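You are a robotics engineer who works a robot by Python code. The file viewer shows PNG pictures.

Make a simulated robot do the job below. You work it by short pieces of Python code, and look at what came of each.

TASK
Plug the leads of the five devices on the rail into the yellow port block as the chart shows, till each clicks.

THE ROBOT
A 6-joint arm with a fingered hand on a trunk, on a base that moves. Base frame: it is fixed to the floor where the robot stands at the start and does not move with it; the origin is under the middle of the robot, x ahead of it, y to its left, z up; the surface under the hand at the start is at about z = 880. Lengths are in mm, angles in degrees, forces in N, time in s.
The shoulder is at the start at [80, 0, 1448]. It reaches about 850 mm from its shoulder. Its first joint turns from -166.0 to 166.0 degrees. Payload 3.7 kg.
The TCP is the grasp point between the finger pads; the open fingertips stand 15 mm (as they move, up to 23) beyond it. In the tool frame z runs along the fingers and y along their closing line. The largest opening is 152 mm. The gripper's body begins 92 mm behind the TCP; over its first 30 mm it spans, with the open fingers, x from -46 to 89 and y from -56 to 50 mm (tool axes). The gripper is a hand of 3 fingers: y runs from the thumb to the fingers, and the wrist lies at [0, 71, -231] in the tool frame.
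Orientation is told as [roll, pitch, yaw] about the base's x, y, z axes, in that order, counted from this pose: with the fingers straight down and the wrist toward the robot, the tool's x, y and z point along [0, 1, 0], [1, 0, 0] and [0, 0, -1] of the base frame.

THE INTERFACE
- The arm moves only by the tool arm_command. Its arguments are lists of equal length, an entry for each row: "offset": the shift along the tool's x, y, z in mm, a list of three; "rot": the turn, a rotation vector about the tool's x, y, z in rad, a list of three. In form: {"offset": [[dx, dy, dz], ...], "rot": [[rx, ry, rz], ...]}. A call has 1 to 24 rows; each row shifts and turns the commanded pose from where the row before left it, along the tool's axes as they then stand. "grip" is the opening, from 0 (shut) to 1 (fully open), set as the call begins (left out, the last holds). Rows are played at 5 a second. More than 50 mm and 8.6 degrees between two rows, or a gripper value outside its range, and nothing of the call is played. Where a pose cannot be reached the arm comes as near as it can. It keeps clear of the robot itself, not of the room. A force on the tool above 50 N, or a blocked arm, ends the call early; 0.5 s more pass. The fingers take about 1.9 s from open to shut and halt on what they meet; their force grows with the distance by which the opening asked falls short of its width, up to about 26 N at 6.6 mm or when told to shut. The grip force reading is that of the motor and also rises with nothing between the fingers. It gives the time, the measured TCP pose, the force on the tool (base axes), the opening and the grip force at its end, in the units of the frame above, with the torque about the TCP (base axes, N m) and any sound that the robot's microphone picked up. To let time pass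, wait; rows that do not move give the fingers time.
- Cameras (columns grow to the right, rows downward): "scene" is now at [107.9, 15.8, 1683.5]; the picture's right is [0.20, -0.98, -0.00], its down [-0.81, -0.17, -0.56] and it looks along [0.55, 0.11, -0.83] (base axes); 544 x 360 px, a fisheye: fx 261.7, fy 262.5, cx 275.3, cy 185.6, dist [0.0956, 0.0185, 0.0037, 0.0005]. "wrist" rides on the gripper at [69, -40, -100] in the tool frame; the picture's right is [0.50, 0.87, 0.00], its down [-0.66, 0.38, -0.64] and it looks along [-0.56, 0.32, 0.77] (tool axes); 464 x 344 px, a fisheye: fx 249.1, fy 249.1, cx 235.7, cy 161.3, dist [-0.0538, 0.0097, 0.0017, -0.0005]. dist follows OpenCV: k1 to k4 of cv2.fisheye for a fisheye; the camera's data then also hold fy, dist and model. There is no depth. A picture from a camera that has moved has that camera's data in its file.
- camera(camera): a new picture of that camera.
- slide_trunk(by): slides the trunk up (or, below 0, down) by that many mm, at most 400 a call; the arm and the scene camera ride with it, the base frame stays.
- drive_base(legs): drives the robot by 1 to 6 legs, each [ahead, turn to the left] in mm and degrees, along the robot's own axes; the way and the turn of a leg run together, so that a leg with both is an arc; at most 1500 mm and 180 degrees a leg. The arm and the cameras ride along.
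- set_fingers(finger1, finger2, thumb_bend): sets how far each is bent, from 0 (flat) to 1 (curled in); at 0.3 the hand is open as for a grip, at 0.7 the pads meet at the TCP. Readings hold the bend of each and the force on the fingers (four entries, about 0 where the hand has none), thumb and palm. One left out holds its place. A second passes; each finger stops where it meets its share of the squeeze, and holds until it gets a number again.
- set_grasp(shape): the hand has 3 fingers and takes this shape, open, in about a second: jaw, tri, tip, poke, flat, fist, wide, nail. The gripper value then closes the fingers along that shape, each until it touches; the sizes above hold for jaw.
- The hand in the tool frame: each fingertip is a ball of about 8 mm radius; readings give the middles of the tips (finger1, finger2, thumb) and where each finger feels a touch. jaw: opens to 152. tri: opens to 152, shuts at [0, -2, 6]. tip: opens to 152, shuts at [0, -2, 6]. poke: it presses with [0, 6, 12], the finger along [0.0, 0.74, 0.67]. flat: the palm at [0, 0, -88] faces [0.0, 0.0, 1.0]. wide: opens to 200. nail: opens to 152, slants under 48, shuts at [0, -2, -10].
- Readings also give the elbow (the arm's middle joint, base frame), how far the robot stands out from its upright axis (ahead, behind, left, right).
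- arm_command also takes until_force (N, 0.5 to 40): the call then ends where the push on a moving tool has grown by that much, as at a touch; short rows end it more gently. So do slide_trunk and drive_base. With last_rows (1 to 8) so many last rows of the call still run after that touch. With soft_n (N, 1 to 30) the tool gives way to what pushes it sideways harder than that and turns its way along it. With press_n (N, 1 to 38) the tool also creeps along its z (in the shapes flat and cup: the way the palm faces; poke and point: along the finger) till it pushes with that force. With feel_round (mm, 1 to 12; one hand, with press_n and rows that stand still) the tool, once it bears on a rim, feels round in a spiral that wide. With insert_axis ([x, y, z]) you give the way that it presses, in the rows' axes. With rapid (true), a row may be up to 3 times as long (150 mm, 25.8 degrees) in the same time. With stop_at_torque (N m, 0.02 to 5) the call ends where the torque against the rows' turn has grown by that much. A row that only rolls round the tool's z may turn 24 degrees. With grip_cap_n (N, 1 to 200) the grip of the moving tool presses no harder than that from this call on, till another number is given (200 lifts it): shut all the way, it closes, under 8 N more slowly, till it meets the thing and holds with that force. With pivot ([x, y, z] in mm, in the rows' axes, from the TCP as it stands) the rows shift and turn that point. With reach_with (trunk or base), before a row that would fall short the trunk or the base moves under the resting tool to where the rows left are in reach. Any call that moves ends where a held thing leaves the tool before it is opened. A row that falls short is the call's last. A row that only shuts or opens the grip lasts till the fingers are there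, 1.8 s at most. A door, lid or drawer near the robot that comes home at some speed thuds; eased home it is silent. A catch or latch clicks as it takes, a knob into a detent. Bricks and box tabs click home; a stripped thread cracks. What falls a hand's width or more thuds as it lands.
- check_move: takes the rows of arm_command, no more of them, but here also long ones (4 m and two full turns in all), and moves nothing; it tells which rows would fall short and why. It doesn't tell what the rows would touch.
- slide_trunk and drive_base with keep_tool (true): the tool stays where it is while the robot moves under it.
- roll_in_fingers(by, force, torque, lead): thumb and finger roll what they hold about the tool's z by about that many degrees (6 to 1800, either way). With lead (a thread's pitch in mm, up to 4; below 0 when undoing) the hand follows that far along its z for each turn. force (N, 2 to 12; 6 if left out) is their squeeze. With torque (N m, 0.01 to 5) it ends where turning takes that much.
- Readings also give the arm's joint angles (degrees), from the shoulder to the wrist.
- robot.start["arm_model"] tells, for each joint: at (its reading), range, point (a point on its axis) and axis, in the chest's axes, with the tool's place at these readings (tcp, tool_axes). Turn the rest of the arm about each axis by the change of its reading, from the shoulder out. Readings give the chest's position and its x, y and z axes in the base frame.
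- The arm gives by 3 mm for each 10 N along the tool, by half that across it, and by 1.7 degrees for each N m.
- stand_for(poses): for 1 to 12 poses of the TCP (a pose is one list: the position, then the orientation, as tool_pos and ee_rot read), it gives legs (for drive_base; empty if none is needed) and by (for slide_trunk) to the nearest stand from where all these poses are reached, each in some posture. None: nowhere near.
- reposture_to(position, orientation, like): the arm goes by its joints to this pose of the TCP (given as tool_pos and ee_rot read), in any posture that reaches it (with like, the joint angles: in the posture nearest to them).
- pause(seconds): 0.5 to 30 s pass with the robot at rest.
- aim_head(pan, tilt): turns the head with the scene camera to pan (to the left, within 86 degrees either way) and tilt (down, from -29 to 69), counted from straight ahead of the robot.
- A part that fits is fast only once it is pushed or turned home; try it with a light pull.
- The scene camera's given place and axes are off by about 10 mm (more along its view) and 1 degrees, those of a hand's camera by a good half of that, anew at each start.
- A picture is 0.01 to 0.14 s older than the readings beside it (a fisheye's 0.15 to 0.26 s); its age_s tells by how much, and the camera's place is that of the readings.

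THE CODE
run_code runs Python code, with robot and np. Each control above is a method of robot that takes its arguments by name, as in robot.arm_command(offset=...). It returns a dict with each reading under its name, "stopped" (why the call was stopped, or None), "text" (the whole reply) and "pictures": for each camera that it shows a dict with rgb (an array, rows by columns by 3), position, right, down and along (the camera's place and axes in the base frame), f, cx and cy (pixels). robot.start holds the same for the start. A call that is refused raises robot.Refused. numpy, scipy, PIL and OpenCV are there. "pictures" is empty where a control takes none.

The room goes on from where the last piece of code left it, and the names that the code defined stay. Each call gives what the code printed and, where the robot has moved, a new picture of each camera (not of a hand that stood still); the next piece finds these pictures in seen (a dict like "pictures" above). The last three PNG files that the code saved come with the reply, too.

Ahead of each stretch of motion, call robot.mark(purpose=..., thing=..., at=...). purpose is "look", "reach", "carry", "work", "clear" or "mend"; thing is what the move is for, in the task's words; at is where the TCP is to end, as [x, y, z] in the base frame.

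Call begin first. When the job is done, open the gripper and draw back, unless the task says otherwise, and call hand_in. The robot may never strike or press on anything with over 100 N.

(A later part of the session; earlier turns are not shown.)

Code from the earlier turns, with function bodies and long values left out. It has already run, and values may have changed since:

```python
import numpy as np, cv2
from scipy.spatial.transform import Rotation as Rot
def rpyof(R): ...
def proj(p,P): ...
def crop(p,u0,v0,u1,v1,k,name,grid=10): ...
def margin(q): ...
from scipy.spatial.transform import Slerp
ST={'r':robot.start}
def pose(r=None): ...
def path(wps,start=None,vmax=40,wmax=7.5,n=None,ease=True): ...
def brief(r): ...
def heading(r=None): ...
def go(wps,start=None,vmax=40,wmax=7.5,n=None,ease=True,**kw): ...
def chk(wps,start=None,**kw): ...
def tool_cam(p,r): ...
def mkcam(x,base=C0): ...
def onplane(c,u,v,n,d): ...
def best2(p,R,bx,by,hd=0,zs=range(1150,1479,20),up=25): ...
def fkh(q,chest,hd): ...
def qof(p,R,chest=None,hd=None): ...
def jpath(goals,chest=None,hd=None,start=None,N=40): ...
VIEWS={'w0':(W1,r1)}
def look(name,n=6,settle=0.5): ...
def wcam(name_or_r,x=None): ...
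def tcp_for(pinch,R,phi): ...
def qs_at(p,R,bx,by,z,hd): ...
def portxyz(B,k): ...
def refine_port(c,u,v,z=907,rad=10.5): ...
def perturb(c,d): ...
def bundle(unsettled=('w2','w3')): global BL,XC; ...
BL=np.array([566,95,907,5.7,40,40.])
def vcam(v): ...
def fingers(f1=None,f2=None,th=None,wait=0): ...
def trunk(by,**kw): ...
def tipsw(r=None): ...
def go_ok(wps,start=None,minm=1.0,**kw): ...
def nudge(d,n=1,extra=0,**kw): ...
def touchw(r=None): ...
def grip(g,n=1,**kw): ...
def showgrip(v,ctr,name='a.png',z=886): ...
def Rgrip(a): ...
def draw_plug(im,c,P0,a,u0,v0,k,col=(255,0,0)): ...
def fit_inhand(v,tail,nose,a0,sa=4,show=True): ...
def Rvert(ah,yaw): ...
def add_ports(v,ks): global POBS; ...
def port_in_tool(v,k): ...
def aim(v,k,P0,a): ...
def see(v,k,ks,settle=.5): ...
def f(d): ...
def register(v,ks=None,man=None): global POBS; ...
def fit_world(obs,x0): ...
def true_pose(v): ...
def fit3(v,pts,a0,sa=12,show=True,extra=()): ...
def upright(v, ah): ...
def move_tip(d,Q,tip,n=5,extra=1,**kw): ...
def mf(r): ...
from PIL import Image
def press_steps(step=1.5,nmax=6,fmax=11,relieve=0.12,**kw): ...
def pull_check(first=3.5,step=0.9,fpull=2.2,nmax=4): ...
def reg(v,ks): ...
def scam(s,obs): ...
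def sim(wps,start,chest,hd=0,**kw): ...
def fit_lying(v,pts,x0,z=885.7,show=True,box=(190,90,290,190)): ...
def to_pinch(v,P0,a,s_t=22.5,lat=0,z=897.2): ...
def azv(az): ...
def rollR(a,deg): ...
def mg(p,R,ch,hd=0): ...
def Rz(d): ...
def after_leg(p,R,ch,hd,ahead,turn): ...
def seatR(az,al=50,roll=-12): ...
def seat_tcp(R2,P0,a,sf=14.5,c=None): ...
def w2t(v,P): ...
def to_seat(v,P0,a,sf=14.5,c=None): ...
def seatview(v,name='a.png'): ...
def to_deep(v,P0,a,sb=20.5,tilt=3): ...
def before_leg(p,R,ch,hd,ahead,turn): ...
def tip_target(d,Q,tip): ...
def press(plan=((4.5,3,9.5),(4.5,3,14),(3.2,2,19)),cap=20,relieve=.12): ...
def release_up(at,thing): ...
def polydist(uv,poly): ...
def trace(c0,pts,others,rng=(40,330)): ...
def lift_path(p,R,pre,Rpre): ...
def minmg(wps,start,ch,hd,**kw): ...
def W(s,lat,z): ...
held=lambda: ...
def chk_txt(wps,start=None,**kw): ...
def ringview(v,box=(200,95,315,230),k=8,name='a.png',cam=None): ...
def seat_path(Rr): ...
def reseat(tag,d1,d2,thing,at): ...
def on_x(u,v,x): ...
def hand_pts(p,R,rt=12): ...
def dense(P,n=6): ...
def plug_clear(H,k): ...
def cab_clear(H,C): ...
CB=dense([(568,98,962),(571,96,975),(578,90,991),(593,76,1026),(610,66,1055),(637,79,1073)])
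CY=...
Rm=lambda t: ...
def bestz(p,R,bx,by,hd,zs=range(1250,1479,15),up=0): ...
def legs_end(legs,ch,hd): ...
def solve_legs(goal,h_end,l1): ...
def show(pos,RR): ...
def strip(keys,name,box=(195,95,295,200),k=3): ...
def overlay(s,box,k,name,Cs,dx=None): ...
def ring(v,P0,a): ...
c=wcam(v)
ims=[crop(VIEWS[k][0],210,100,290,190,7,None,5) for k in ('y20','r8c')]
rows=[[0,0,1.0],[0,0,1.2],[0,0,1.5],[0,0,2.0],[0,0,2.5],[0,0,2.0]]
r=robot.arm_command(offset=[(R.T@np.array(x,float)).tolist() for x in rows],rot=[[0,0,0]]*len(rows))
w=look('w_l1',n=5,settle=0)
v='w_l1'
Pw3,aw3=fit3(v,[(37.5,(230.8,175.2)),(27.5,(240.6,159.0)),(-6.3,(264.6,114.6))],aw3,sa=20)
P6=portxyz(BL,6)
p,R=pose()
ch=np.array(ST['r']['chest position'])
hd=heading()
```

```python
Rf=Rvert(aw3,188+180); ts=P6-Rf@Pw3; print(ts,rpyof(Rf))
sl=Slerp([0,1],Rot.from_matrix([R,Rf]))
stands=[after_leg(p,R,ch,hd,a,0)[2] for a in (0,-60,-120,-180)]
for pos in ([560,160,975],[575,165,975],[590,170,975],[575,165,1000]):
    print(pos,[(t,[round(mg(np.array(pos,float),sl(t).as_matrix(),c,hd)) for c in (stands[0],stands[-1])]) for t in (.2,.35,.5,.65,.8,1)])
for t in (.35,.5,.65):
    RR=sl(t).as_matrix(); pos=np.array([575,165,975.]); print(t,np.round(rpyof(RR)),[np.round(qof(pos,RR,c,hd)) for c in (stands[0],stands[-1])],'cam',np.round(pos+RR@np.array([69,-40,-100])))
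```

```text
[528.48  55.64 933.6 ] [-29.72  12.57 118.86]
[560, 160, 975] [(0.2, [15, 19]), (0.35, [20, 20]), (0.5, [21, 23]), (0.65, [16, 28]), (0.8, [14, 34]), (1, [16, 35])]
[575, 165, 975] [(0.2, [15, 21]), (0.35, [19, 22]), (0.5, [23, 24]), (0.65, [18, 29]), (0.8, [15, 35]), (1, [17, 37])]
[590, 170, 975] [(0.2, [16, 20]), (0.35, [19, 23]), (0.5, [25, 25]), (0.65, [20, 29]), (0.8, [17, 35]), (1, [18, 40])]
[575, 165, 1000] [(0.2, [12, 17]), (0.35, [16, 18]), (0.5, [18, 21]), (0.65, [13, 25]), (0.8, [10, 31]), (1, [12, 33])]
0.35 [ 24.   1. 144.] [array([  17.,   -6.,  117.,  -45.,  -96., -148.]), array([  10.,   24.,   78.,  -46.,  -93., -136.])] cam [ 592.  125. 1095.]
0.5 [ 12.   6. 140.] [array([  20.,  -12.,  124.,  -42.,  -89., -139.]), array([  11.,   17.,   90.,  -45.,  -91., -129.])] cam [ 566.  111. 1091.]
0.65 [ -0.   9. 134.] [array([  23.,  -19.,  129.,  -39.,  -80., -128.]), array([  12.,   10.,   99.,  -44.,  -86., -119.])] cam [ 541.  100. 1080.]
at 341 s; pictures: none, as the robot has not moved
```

```python
wps=[(p+[0,3,10],R),(np.array([577,158,960.]),sl(.2).as_matrix()),(np.array([556,162,982.]),sl(.5).as_matrix())]
print(minmg(wps,(p,R),ch,hd))
t=chk_txt(wps,vmax=25,wmax=6)
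if 'every row is in reach' in t:
    r=go_ok(wps,vmax=25,wmax=6)
    if held() and not r['stopped']:
        r=robot.drive_base(legs=[[-180,0]],keep_tool=True); ST['r']=r; brief(r)
w=look('w_m',settle=.5); print(ST['r']['finger forces'],ST['r']['opening'],ST['r']['robot x, y, heading'])
Image.fromarray(cv2.resize(w['rgb'],None,fx=2.5,fy=2.5,interpolation=cv2.INTER_CUBIC)).save('b.png')
crop(w,215,95,295,185,11,'a.png',5)
```

```text
12.609680728105701
every row is in reach
t 343.5 stop None pos [556.5, 162.2, 980.7] rpy [12.1, 5.9, 139.6] F [-0.1, 0.3, -0.4] T [0.01, -0.02, -0.03]
   q [19.5, -14.7, 0.0, 128.2, -42.0, -90.0, -139.4] chest [254.5, 169.2, 1466.1] bend [0.7, 0.7, 0.65] ff [5.0, 6.5, 0.1, 0.0, 8.2, 0.0] tips [[10.7, 6.1, 3.6], [-10.3, 6.3, 4.1], [0.0, -15.2, 4.4]]
   extra {'touch': [[6.2, 2.5, 7.1], [-5.6, 1.4, 2.4], [-1.6, -9.2, 4.1]], "joints allow a turn about the tool's z of": [40.0, -30.0]}
t 348.4 stop None pos [554.9, 161.5, 980.8] rpy [12.0, 5.8, 139.9] F [0.5, 0.4, -0.7] T [-0.02, -0.02, 0.02]
   q [10.3, 14.2, 0.0, 95.6, -45.2, -93.2, -130.7] chest [100.4, 69.8, 1465.0] bend [0.69, 0.7, 0.65] ff [4.4, 7.7, 0.0, 0.1, 9.9, 0.0] tips [[10.7, 6.1, 3.6], [-10.3, 6.3, 4.1], [-0.3, -14.2, 4.7]]
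   extra {'touch': [[6.7, 1.6, 7.3], [-5.6, 0.6, 3.3], [-0.9, -9.3, 3.6]]}
[4.2, 7.2, 0.1, 0.1, 9.8, 0.0] 16.9 [101.8, 69.9, 33.0]
at 349 s; pictures: scene, wrist, b.png, a.png
```

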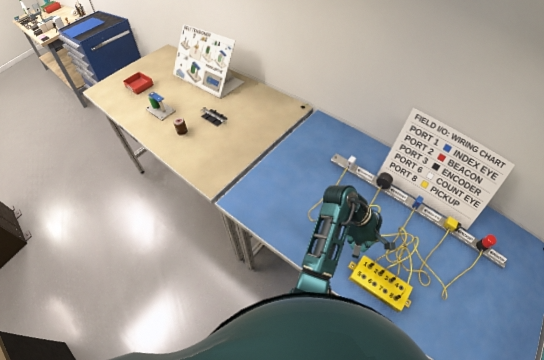

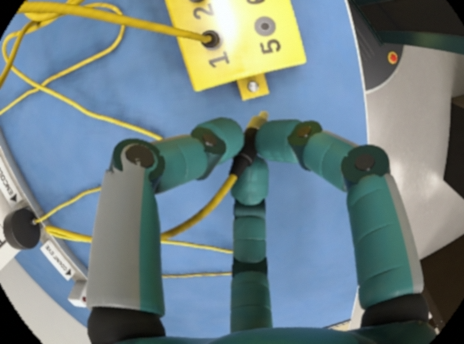

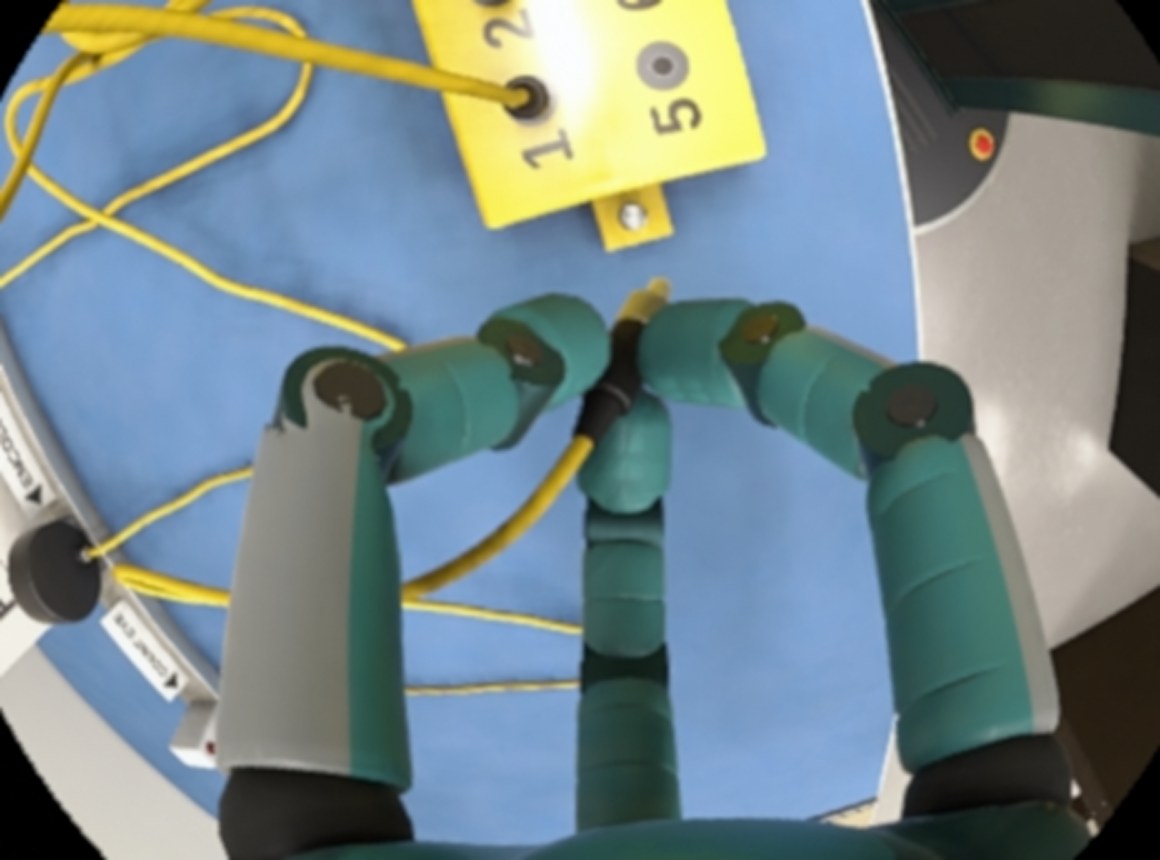

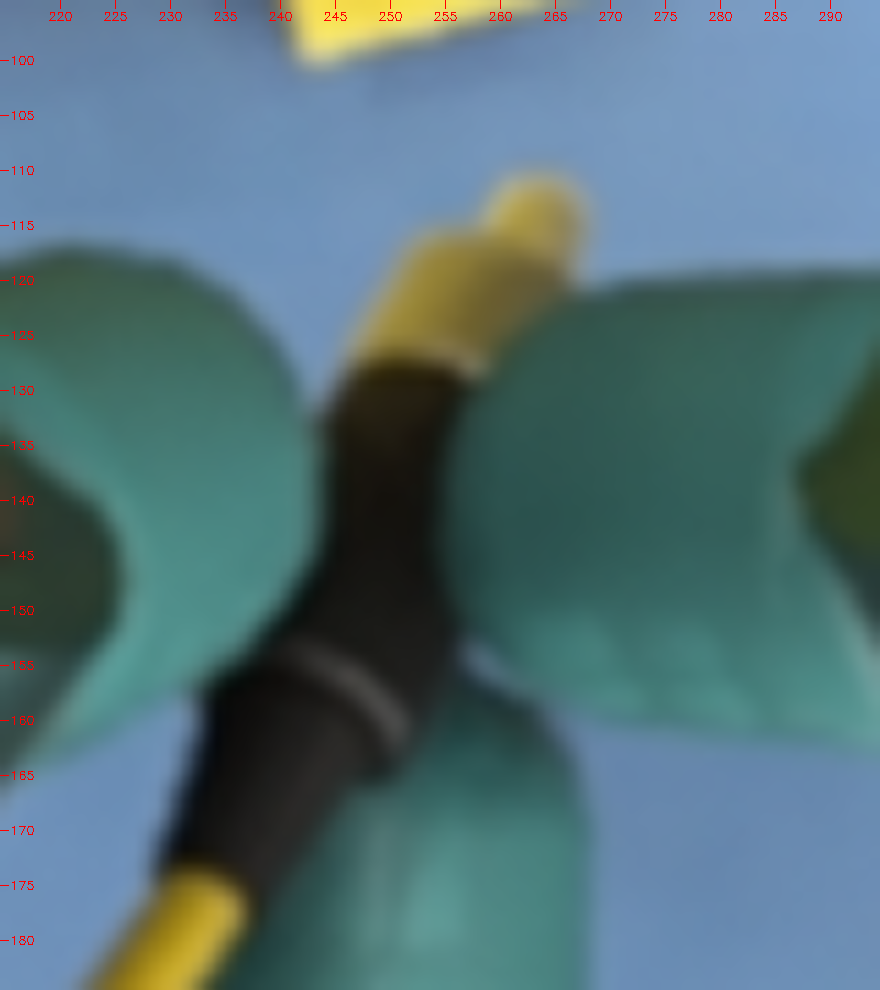

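```python
v='w_m'
Pw3,aw3=fit3(v,[(37.5,(233.4,175.9)),(27.5,(242.0,159.6)),(-6.3,(263.1,114.9))],aw3,sa=20)
ring(v,Pw3,aw3); tipw=Pw3+9*aw3
p,R=pose(); ch=np.array(ST['r']['chest position']); hd=heading()
Rf=Rvert(aw3,188+180); t10=P6+[0,0,11]-Rf@tipw; print(t10,rpyof(Rf))
sl=Slerp([0,1],Rot.from_matrix([R,Rf]))
wps=[(np.array([520,128,986.]),sl(.55).as_matrix()),(np.array([514,82,978.]),sl(.95).as_matrix()),(t10+[-2,3,8],Rf),(t10,Rf)]
print(minmg(wps,(p,R),ch,hd,vmax=22,wmax=6))
P_,Rs_,_,_=path(wps,(p,R),vmax=22,wmax=6)
for pp,RR in zip(P_,Rs_):
    H=hand_pts(pp,RR,13); cam=pp+RR@np.array([69,-40,-100]); print(np.round(pp),[round(cab_clear(H,C)) for C in (CB,CY)],[round(plug_clear(H,k)) for k in (1,2,3,8)],'cam',np.round(cam),[round(np.linalg.norm(C-cam,axis=1).min()) for C in (CB,CY)])
t=chk_txt(wps,vmax=22,wmax=6)
```

```text
nut front [ 8.56  1.75 22.28] axis [0.45 0.18 0.87] alpha 61.0 dev [-3.15 -0.63] sd [0.44 0.38 0.54 1.01 0.97] 
res [ 0.35 -0.33 -0.89  0.23  0.06 -0.14  0.02  0.62  2.23  0.31  0.04 -0.35 -0.16 -0.03] 
tips at [np.float64(14.6), np.float64(23.5), np.float64(22.3)] dist [np.float64(12.6), np.float64(12.4), np.float64(12.1)] tip [12.59  3.41 30.16]
w_m [[np.float64(14.6), 6, np.float64(12.6), 'n', 10], [np.float64(23.5), 105, np.float64(12.4), 'n', 97], [np.float64(22.3), -118, np.float64(12.1), 'n', -111]]
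[529.    55.42 953.82] [-27.12  10.62 117.79]
21.947073384572676
[551. 160. 982.] [44, 87] [45, 83, 122, 166] cam [ 539.  104. 1096.] [90, 107]
[542. 156. 984.] [42, 85] [43, 81, 119, 161] cam [ 522.   96. 1095.] [100, 115]
[533. 148. 985.] [40, 82] [41, 76, 112, 151] cam [ 502.   84. 1092.] [112, 127]
[525. 139. 986.] [38, 80] [40, 71, 106, 140] cam [ 484.   72. 1087.] [125, 138]
[520. 129. 986.] [37, 79] [38, 66, 99, 129] cam [ 470.   58. 1080.] [136, 141]
[517. 116. 985.] [36, 79] [37, 58, 90, 116] cam [ 457.   43. 1071.] [147, 138]
[515. 100. 982.] [37, 80] [38, 50, 78, 99] cam [ 446.   26. 1060.] [159, 134]
[514.  84. 979.] [38, 68] [38, 43, 67, 83] cam [ 437.    9. 1047.] [171, 130]
[521.  67. 971.] [34, 50] [34, 33, 50, 63] cam [ 441.   -8. 1036.] [173, 117]
[527.  58. 961.] [32, 36] [33, 28, 38, 48] cam [ 446.  -18. 1024.] [173, 106]
[529.  55. 954.] [32, 32] [32, 24, 34, 42] cam [ 448.  -20. 1018.] [172, 102]
every row is in reach
at 349 s; pictures: scene, wrist, a.png
```

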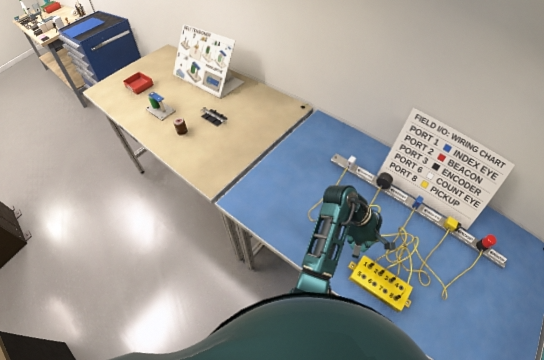

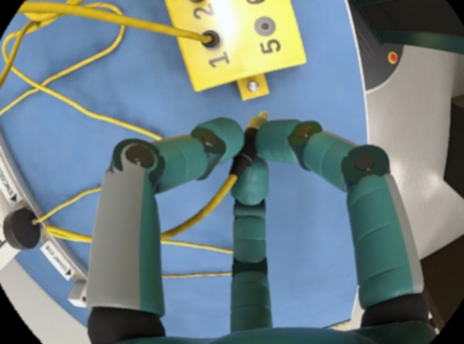

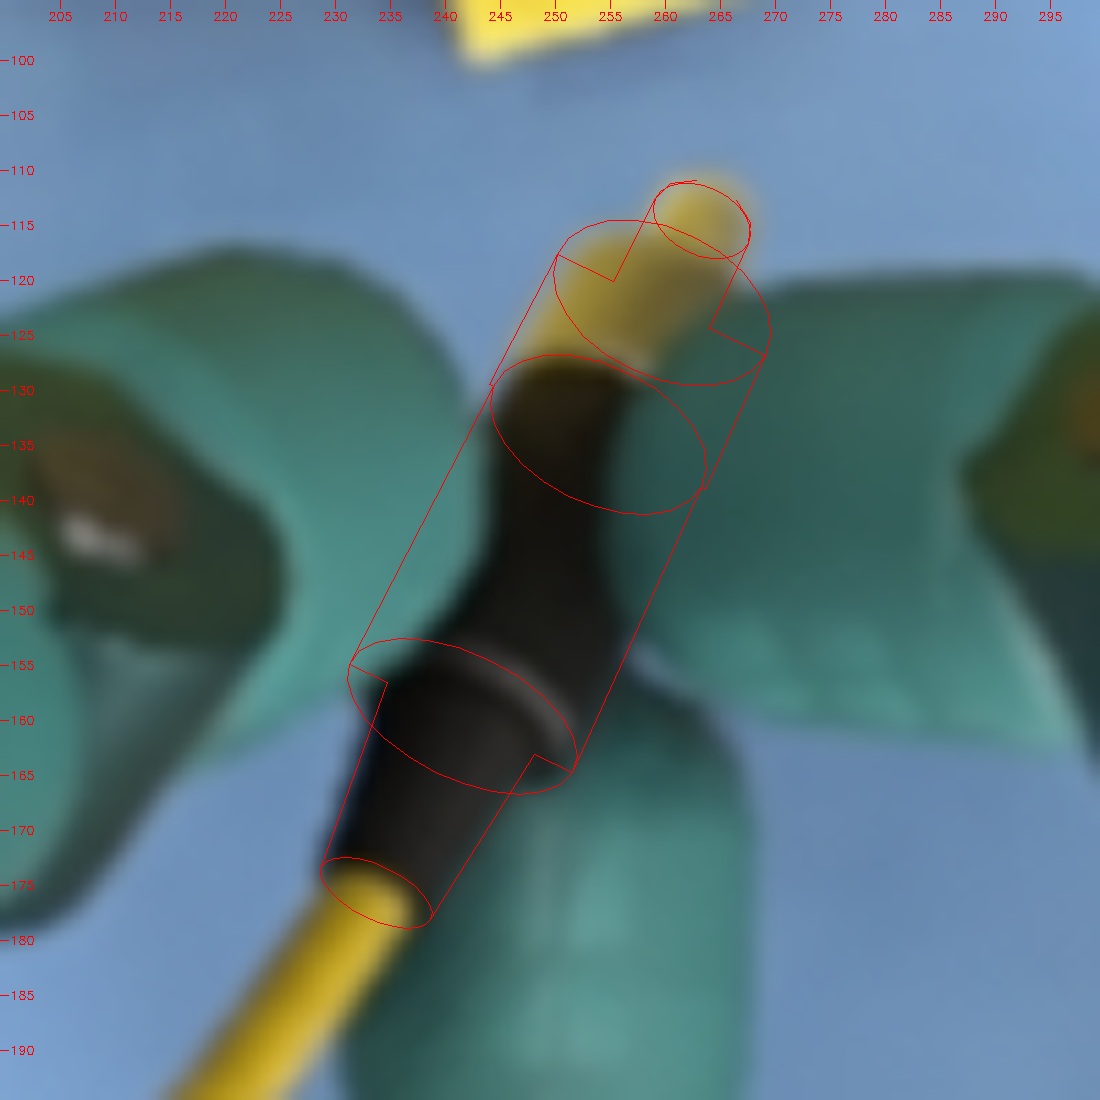

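```python
r=go_ok(wps,vmax=22,wmax=6)
w=look('w_10'); print(ST['r']['mean force'],ST['r']['finger forces'],ST['r']['opening'])
Image.fromarray(cv2.resize(w['rgb'],None,fx=2.5,fy=2.5,interpolation=cv2.INTER_CUBIC)).save('b.png')
crop(w,215,85,295,185,10,'a.png',5)
```

```text
t 351.6 stop None pos [530.7, 57.6, 953.7] rpy [-26.8, 10.7, 118.0] F [-0.3, 0.4, -0.6] T [-0.02, 0.03, 0.01]
   q [35.6, -13.1, 0.0, 114.8, -35.1, -56.1, -105.5] chest [99.9, 69.7, 1465.0] bend [0.69, 0.7, 0.65] ff [4.4, 8.0, 0.0, 0.0, 10.5, 0.1] tips [[10.7, 6.1, 3.6], [-10.3, 6.3, 4.1], [-0.3, -14.0, 4.5]]
   extra {'touch': [[6.2, 2.2, 8.6], [-5.3, 1.6, 3.0], [-0.8, -8.3, 4.2]], "joints allow a turn about the tool's z of": [90.0, -30.0]}
[0.0, 0.03, -0.49] [4.3, 8.0, 0.1, 0.0, 10.6, 0.0] 17.3
at 352 s; pictures: scene, wrist, b.png, a.png
```

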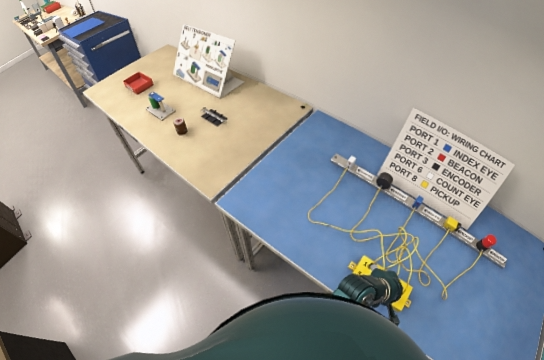

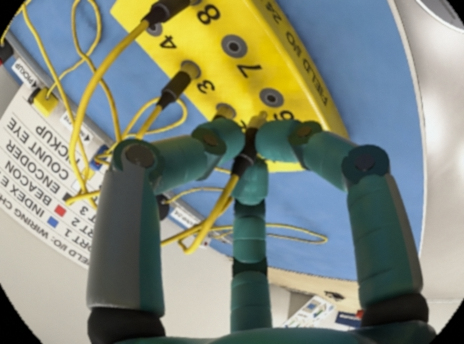

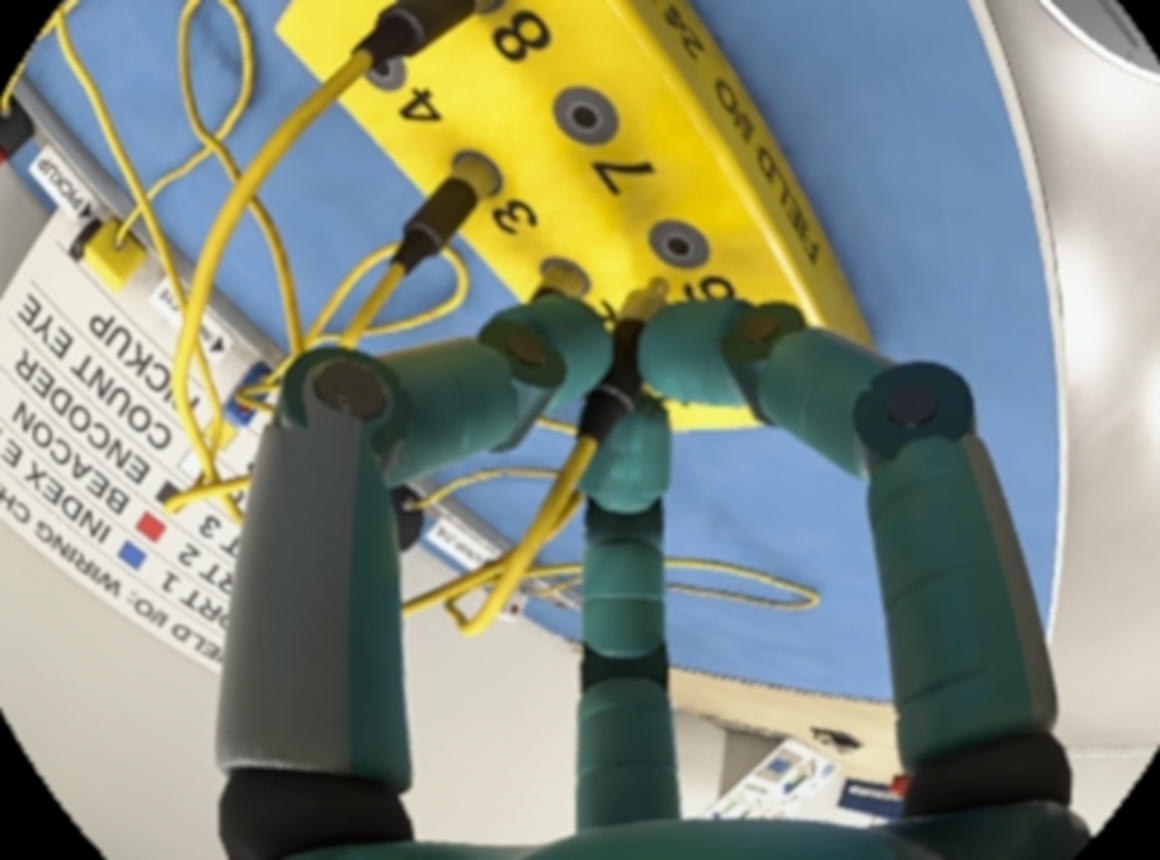

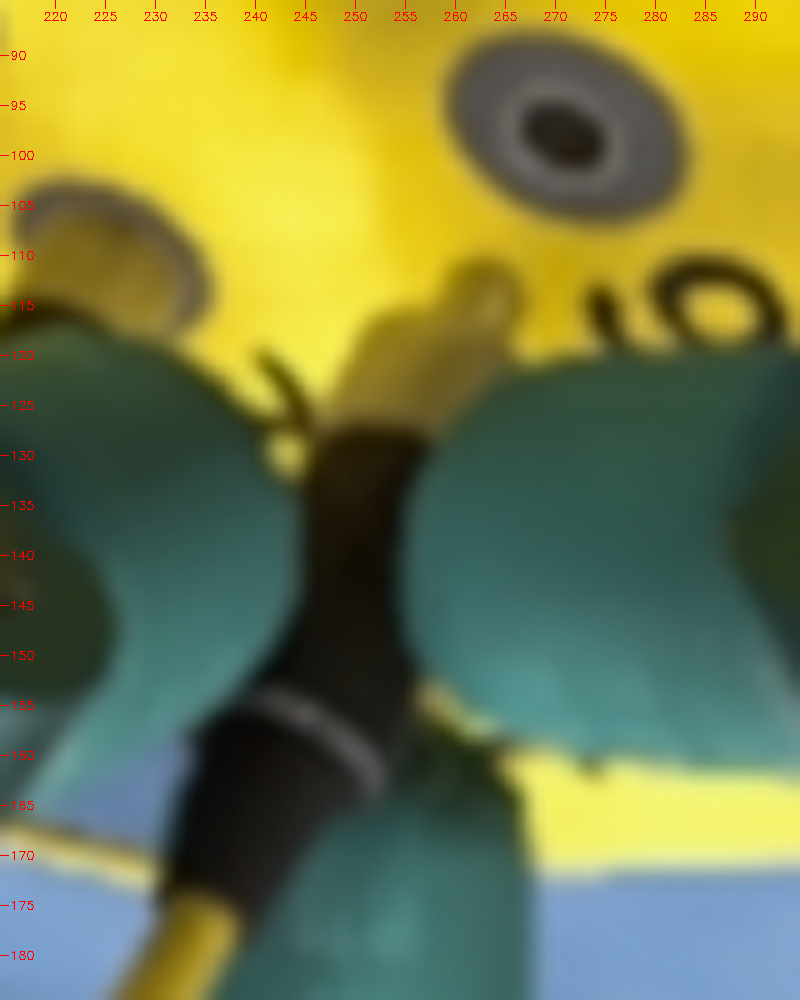

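```python
v='w_10'
Pw3,aw3=fit3(v,[(37.5,(235.0,176.6)),(27.5,(243.0,160.0)),(-6.3,(262.6,114.6))],aw3,sa=20); tipw=Pw3+9*aw3
ring(v,Pw3,aw3)
register(v,ks=[6,7])
d,aw=aim(v,6,Pw3,aw3)
ringview(v,box=(170,20,310,140),k=7,name='b.png')
```

```text
nut front [ 8.58  1.58 22.3 ] axis [0.44 0.16 0.88] alpha 61.9 dev [-1.08 -1.12] sd [0.44 0.39 0.53 0.99 0.97] 
res [ 0.35 -0.33 -0.8   0.29  0.06 -0.14  0.18  0.48  1.49  0.14 -0.06 -0.08 -0.05 -0.06] 
tips at [np.float64(14.8), np.float64(23.7), np.float64(22.1)] dist [np.float64(12.4), np.float64(12.2), np.float64(12.2)] tip [12.56  3.   30.24]
w_10 [[np.float64(14.8), 5, np.float64(12.4), 'n', 11], [np.float64(23.7), 106, np.float64(12.2), 'n', 97], [np.float64(22.1), -119, np.float64(12.2), 'n', -107]]
w_10 6 [271.08  97.73] [0.18 0.41] 7.82
w_10 7 [233.79  46.21] [0.63 0.28] 7.94
w_10 VD [ 0.07 -0.31  0.1  -0.03 -0.01  0.02] res [ 0.2 -0.1 -0.2  0.1]
port - tip (world) [ -1.93  -1.49 -10.98] plug axis (world) [ 0.02 -0.02 -1.  ] tilt 1.3675937852213074
at 352 s; pictures: a.png, b.png
```

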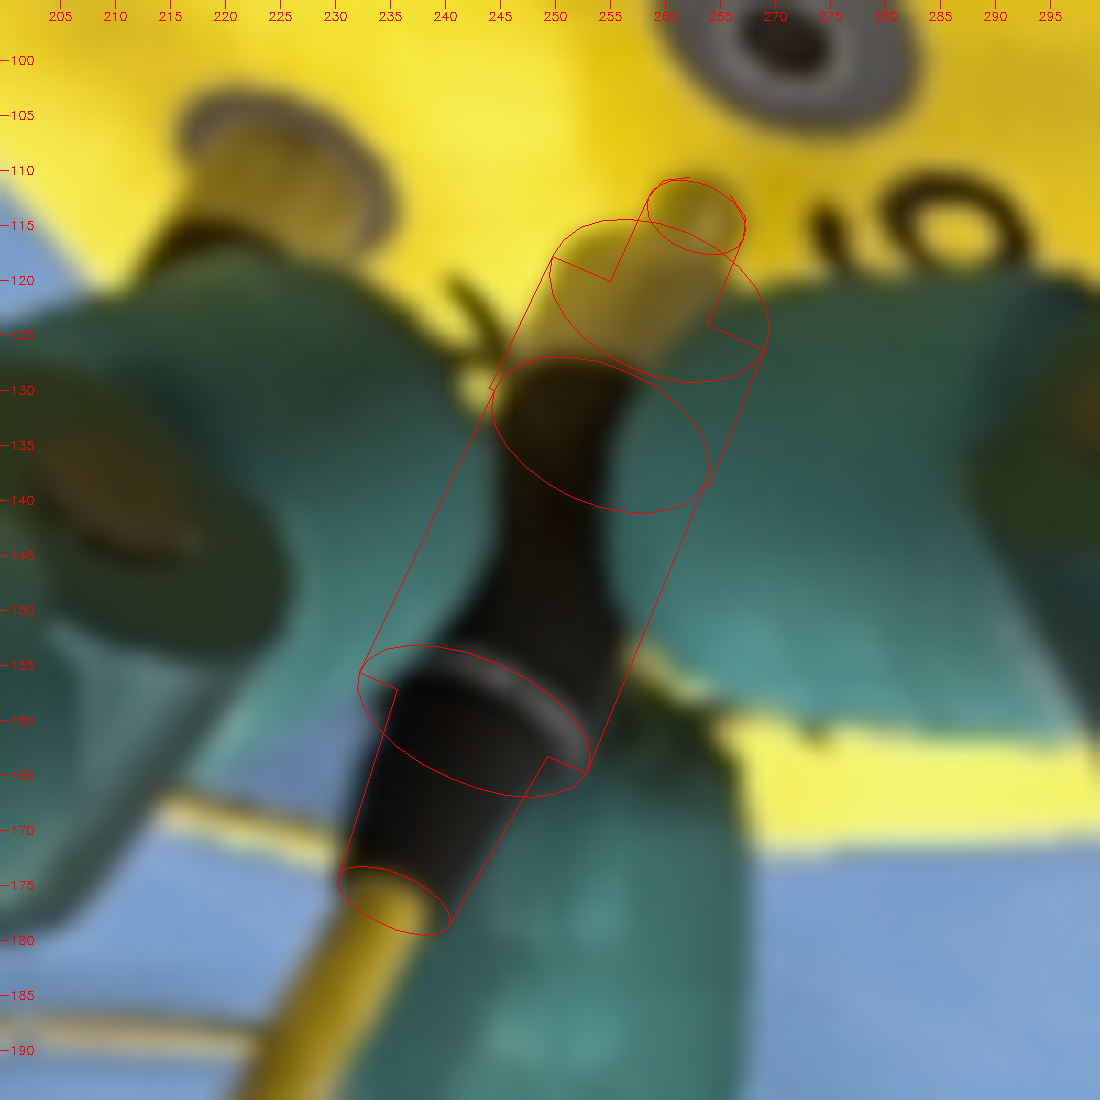

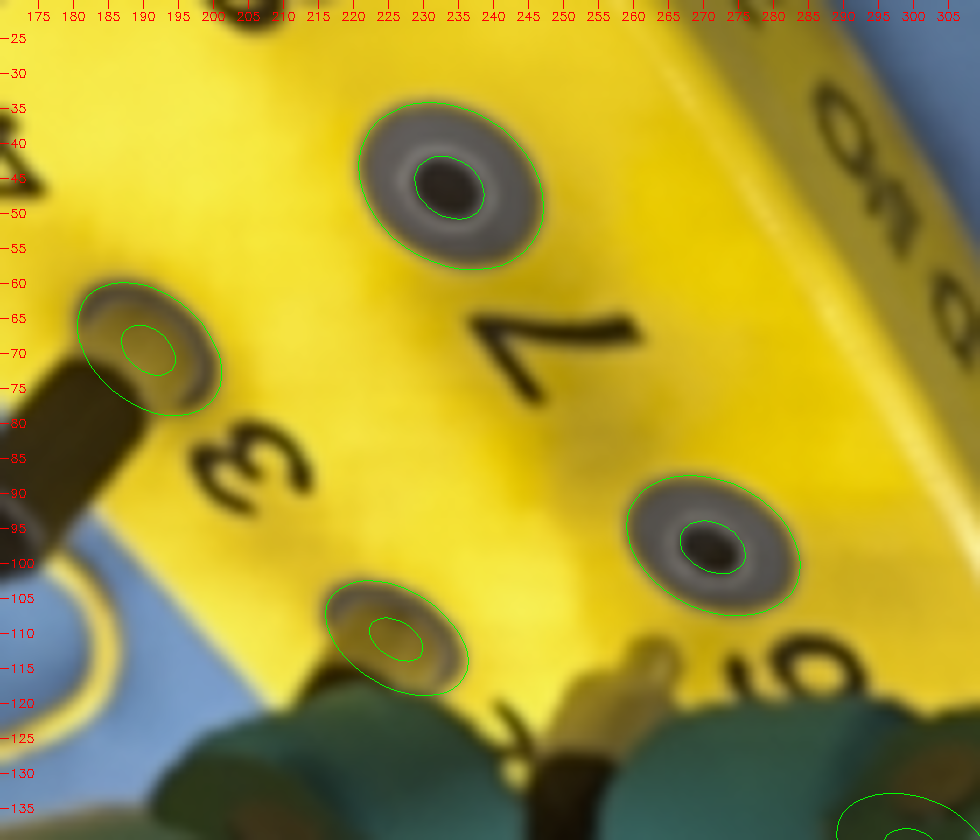

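```python
Q=upright(v,aw3)
r=move_tip(d+[0,0,3.5],Q,tipw,n=3,extra=0)
v='w_4'; w=look(v,settle=.5)
register(v,ks=[7]); c=vcam(v); print(proj(c,P6))
ringview(v,box=(215,85,300,185),k=10,name='a.png')
crop(w,215,85,300,185,10,'b.png',5)
```

```text
t 353.2 stop None pos [529.6, 54.3, 947.9] rpy [-26.8, 9.1, 117.9] F [-1.1, -0.4, 0.2] T [-0.03, -0.01, 0.01]
   q [37.8, -12.9, 0.0, 113.8, -32.2, -55.0, -107.4] chest [100.2, 69.7, 1465.0] bend [0.69, 0.7, 0.66] ff [4.0, 8.1, 0.1, 0.0, 10.4, 0.1] tips [[10.7, 6.1, 3.6], [-10.3, 6.3, 4.1], [-0.3, -14.0, 4.5]]
   extra {'touch': [[5.3, 2.4, 7.7], [-6.4, 0.7, 2.9], [-0.8, -8.7, 4.2]], "joints allow a turn about the tool's z of": [90.0, -30.0]}
w_4 7 [228.1   58.15] [0.15 2.15] 7.98
w_4 VD [-0.24 -0.92 -0.55 -0.03  0.02 -0.02] res [-0.  -0.1]
[267.4  108.53]
at 354 s; pictures: scene, wrist, a.png, b.png
```

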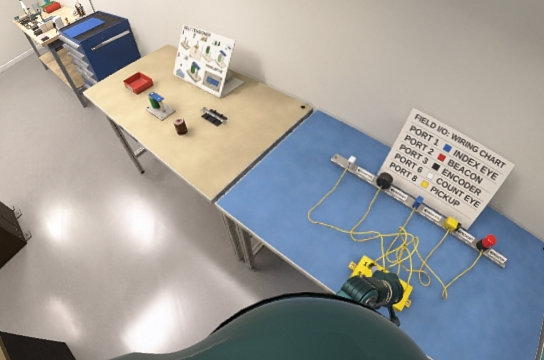

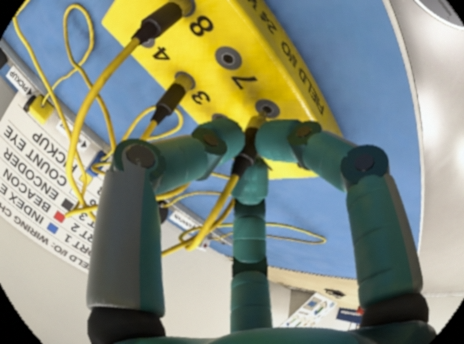

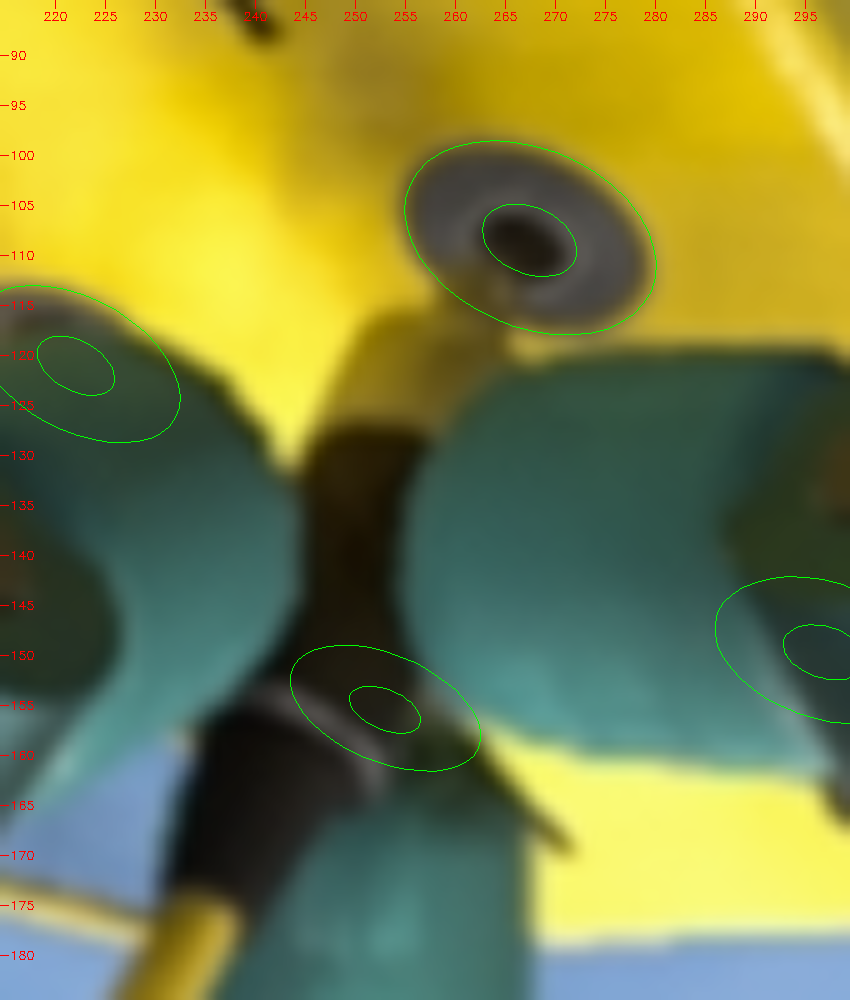

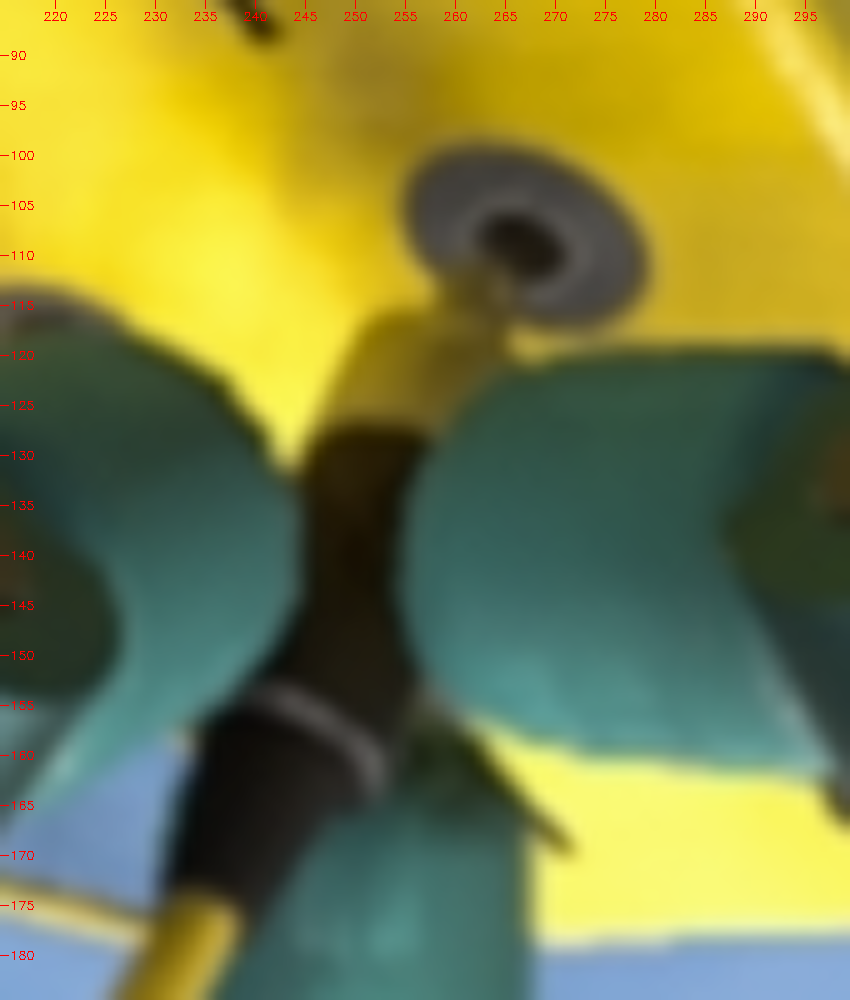

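```python
register(v,man={6:(266.9,108.4)})
Pw3,aw3=fit3(v,[(37.5,(234.9,176.6)),(27.5,(243.0,160.0)),(-6.3,(262.2,114.7))],aw3,sa=3,show=False); tipw=Pw3+9*aw3
d,aw=aim(v,6,Pw3,aw3)
```

```text
w_4 VD [-0.59 -1.05 -0.2  -0.04  0.02  0.01] res [-0.2 -0.   0.2 -0. ]
nut front [ 8.46  1.46 22.28] axis [0.44 0.16 0.89] alpha 62.3 dev [-0.39  0.09] sd [0.43 0.38 0.54 0.93 0.92] 
res [ 0.51 -0.29 -0.9   0.32  0.17 -0.14  0.08  0.55  1.28  0.16  0.01 -0.18 -0.13  0.03] 
tips at [np.float64(14.8), np.float64(23.5), np.float64(22.0)] dist [np.float64(12.5), np.float64(12.3), np.float64(12.2)] tip [12.39  2.87 30.25]
port - tip (world) [ 0.15  1.79 -4.82] plug axis (world) [ 0.01  0.   -1.  ] tilt nan
at 354 s; pictures: none, as the robot has not moved
```

```python
robot.mark(purpose='work',thing='press count eye plug into port 6',at=[529.7,55.9,933.0])
p,R=pose()
rows=[[.15,1.5,-1.3],[0,.2,-2.2],[0,0,-2.1],[0,0,-1.5]]
r=robot.arm_command(offset=[(R.T@np.array(x)).tolist() for x in rows],rot=[[0,0,0]]*4); ST['r']=r; brief(r)
v='w_in'; w=look(v,n=4,settle=0)
register(v,ks=[7]); ringview(v,box=(225,85,300,185),k=10,name='a.png')
crop(w,225,85,300,185,10,'b.png',5)
d,aw=aim(v,6,Pw3,aw3)
```

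```text
t 355.1 stop None pos [527.2, 54.8, 942.1] rpy [-26.9, 9.1, 117.9] F [-0.9, -0.2, 3.9] T [0.0, 0.03, -0.05]
   q [37.4, -13.1, 0.0, 112.5, -33.1, -53.9, -106.0] chest [100.2, 70.6, 1466.9] bend [0.69, 0.7, 0.65] ff [7.4, 11.1, 0.0, 0.0, 13.6, 0.0] tips [[10.7, 6.1, 3.6], [-10.3, 6.3, 4.1], [-0.3, -14.0, 4.5]]
   extra {'touch': [[6.9, 2.4, 10.0], [-5.9, 0.6, 3.3], [-1.3, -8.2, 4.3]], "joints allow a turn about the tool's z of": [90.0, -40.0]}
w_in 7 [221.39  62.22] [1.46 0.07] 7.99
w_in VD [ 0.51 -0.41  0.26 -0.01 -0.02 -0.01] res [-0. -0.]
port - tip (world) [1.3  0.7  0.41] plug axis (world) [ 0.01  0.   -1.  ] tilt nan
at 355 s; pictures: scene, wrist, a.png, b.png
```

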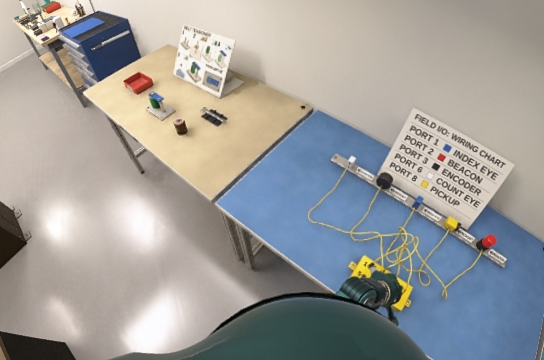

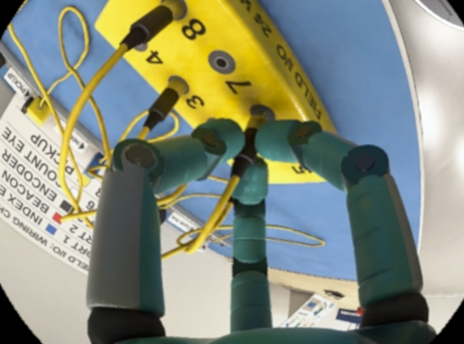

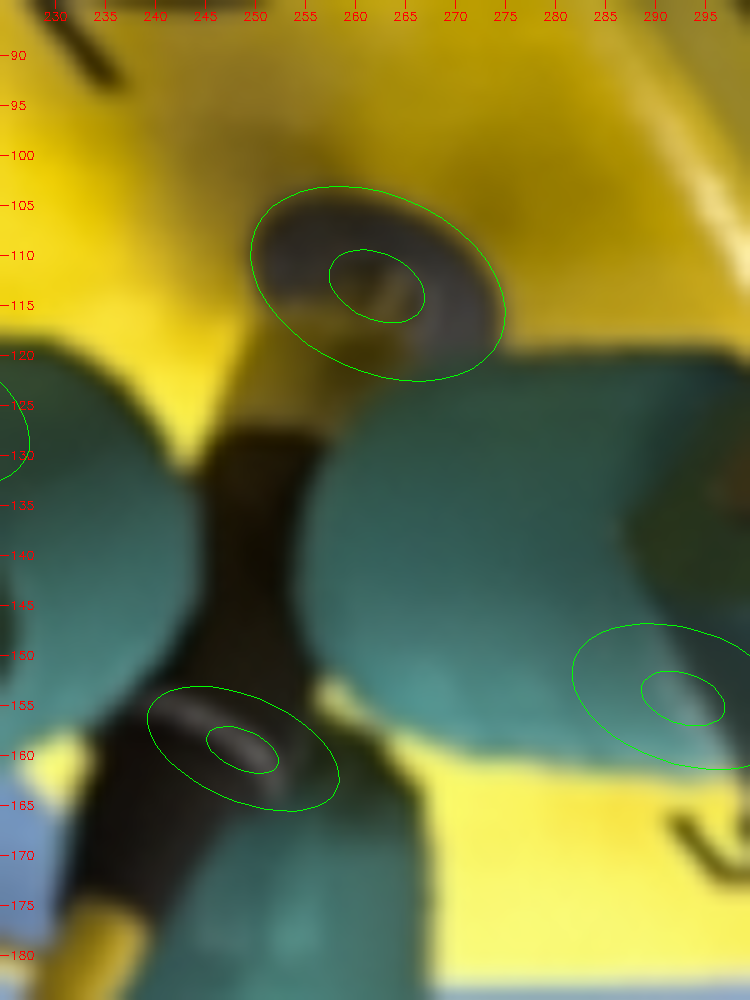

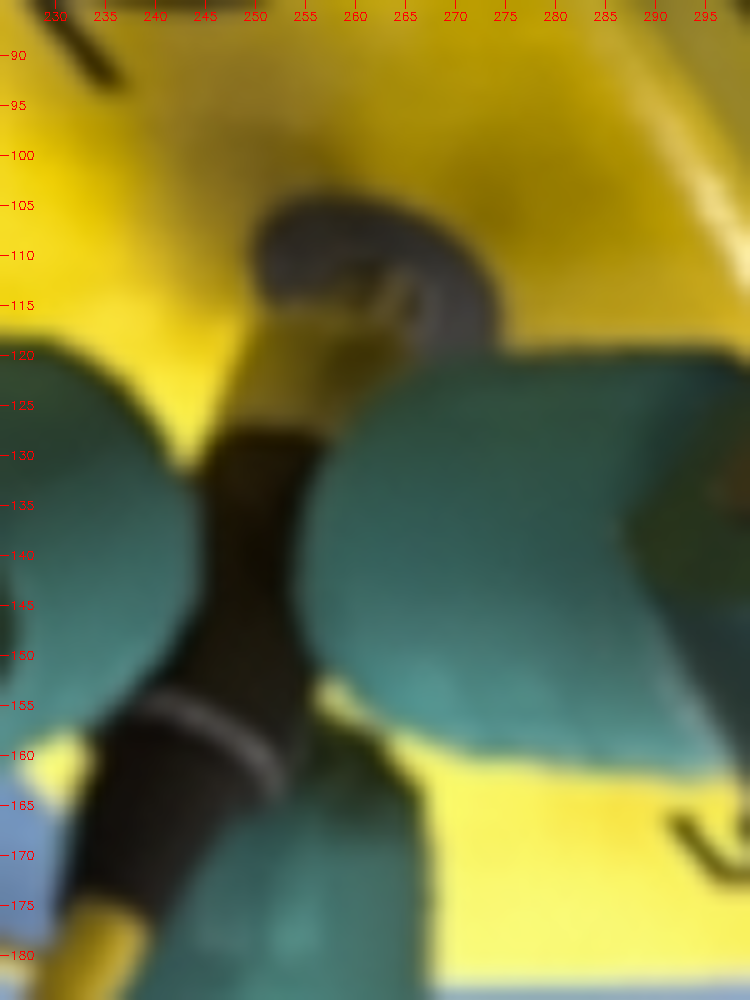

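```python
h=press(((4.0,3,9.5),(4.5,3,14)))
print(h)
w=look('w_pr',n=3,settle=0); crop(w,225,85,305,185,10,'a.png',5); print(ST['r']['touch'],ST['r']['bend'])
```

```text
0 t 356.2 pos [527.4, 55.5, 938.2] F [-3.8, -0.3, 8.0] ff [14.4, 16.9, 0.0, 0.0, 19.3, 0.1] open 18.0 None heard None
1 t 357.3 pos [526.9, 55.1, 936.8] F [-2.3, -0.5, 11.0] ff [13.4, 17.1, 0.1, 0.0, 19.3, 0.1] open 18.2 None heard None
[]
[[7.0, 1.9, 9.6], [-6.0, 1.3, 2.3], [-1.4, -8.2, 3.2]] [0.7, 0.7, 0.65]
at 357 s; pictures: scene, wrist, a.png
```

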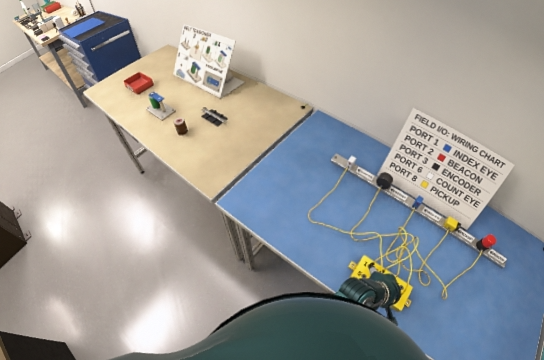

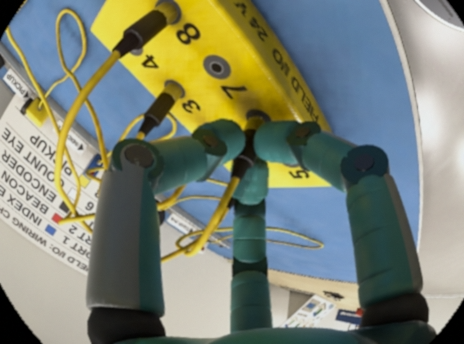

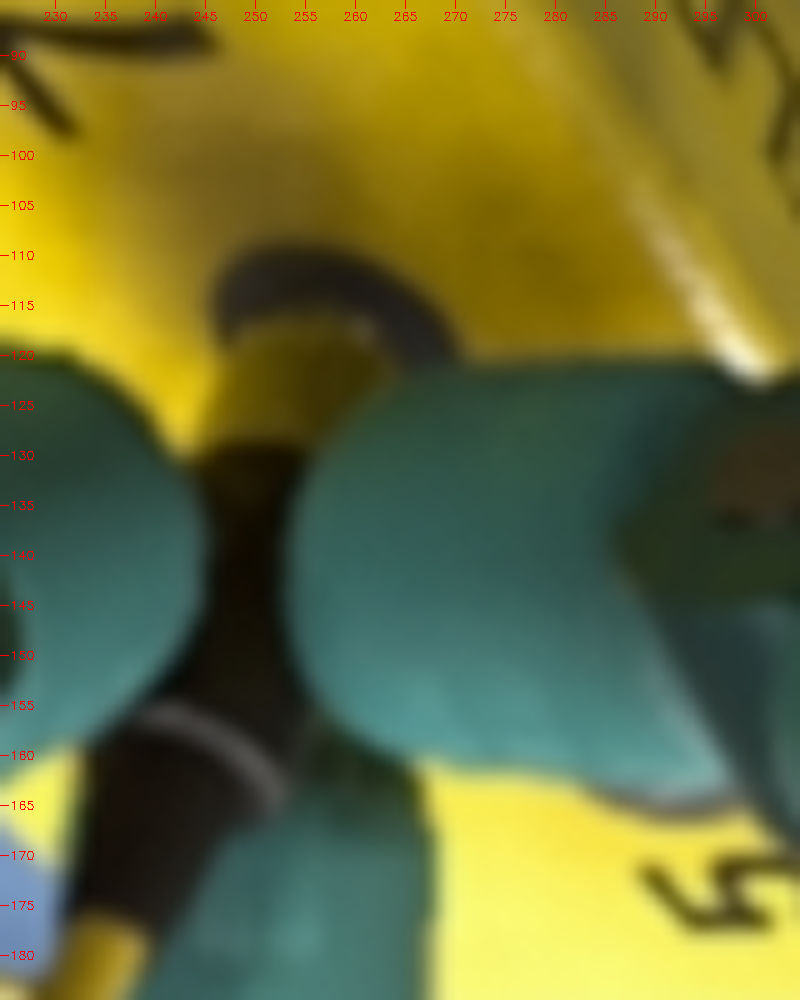

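```python
h=press(((4.0,2,19),))
print(h)
w=look('w_pr2',n=3,settle=0); crop(w,225,85,305,185,10,'a.png',5); print(ST['r']['touch'],ST['r']['bend'])
```

```text
0 t 358.2 pos [527.2, 55.6, 933.1] F [-3.5, 1.0, 12.2] ff [14.1, 17.2, 0.0, 0.0, 19.3, 0.0] open 18.2 None heard snap
['snap']
[[7.2, 2.0, 10.3], [-6.2, 0.5, 1.6], [-1.4, -8.9, 3.5]] [0.7, 0.7, 0.65]
at 358 s; pictures: scene, wrist, a.png
```

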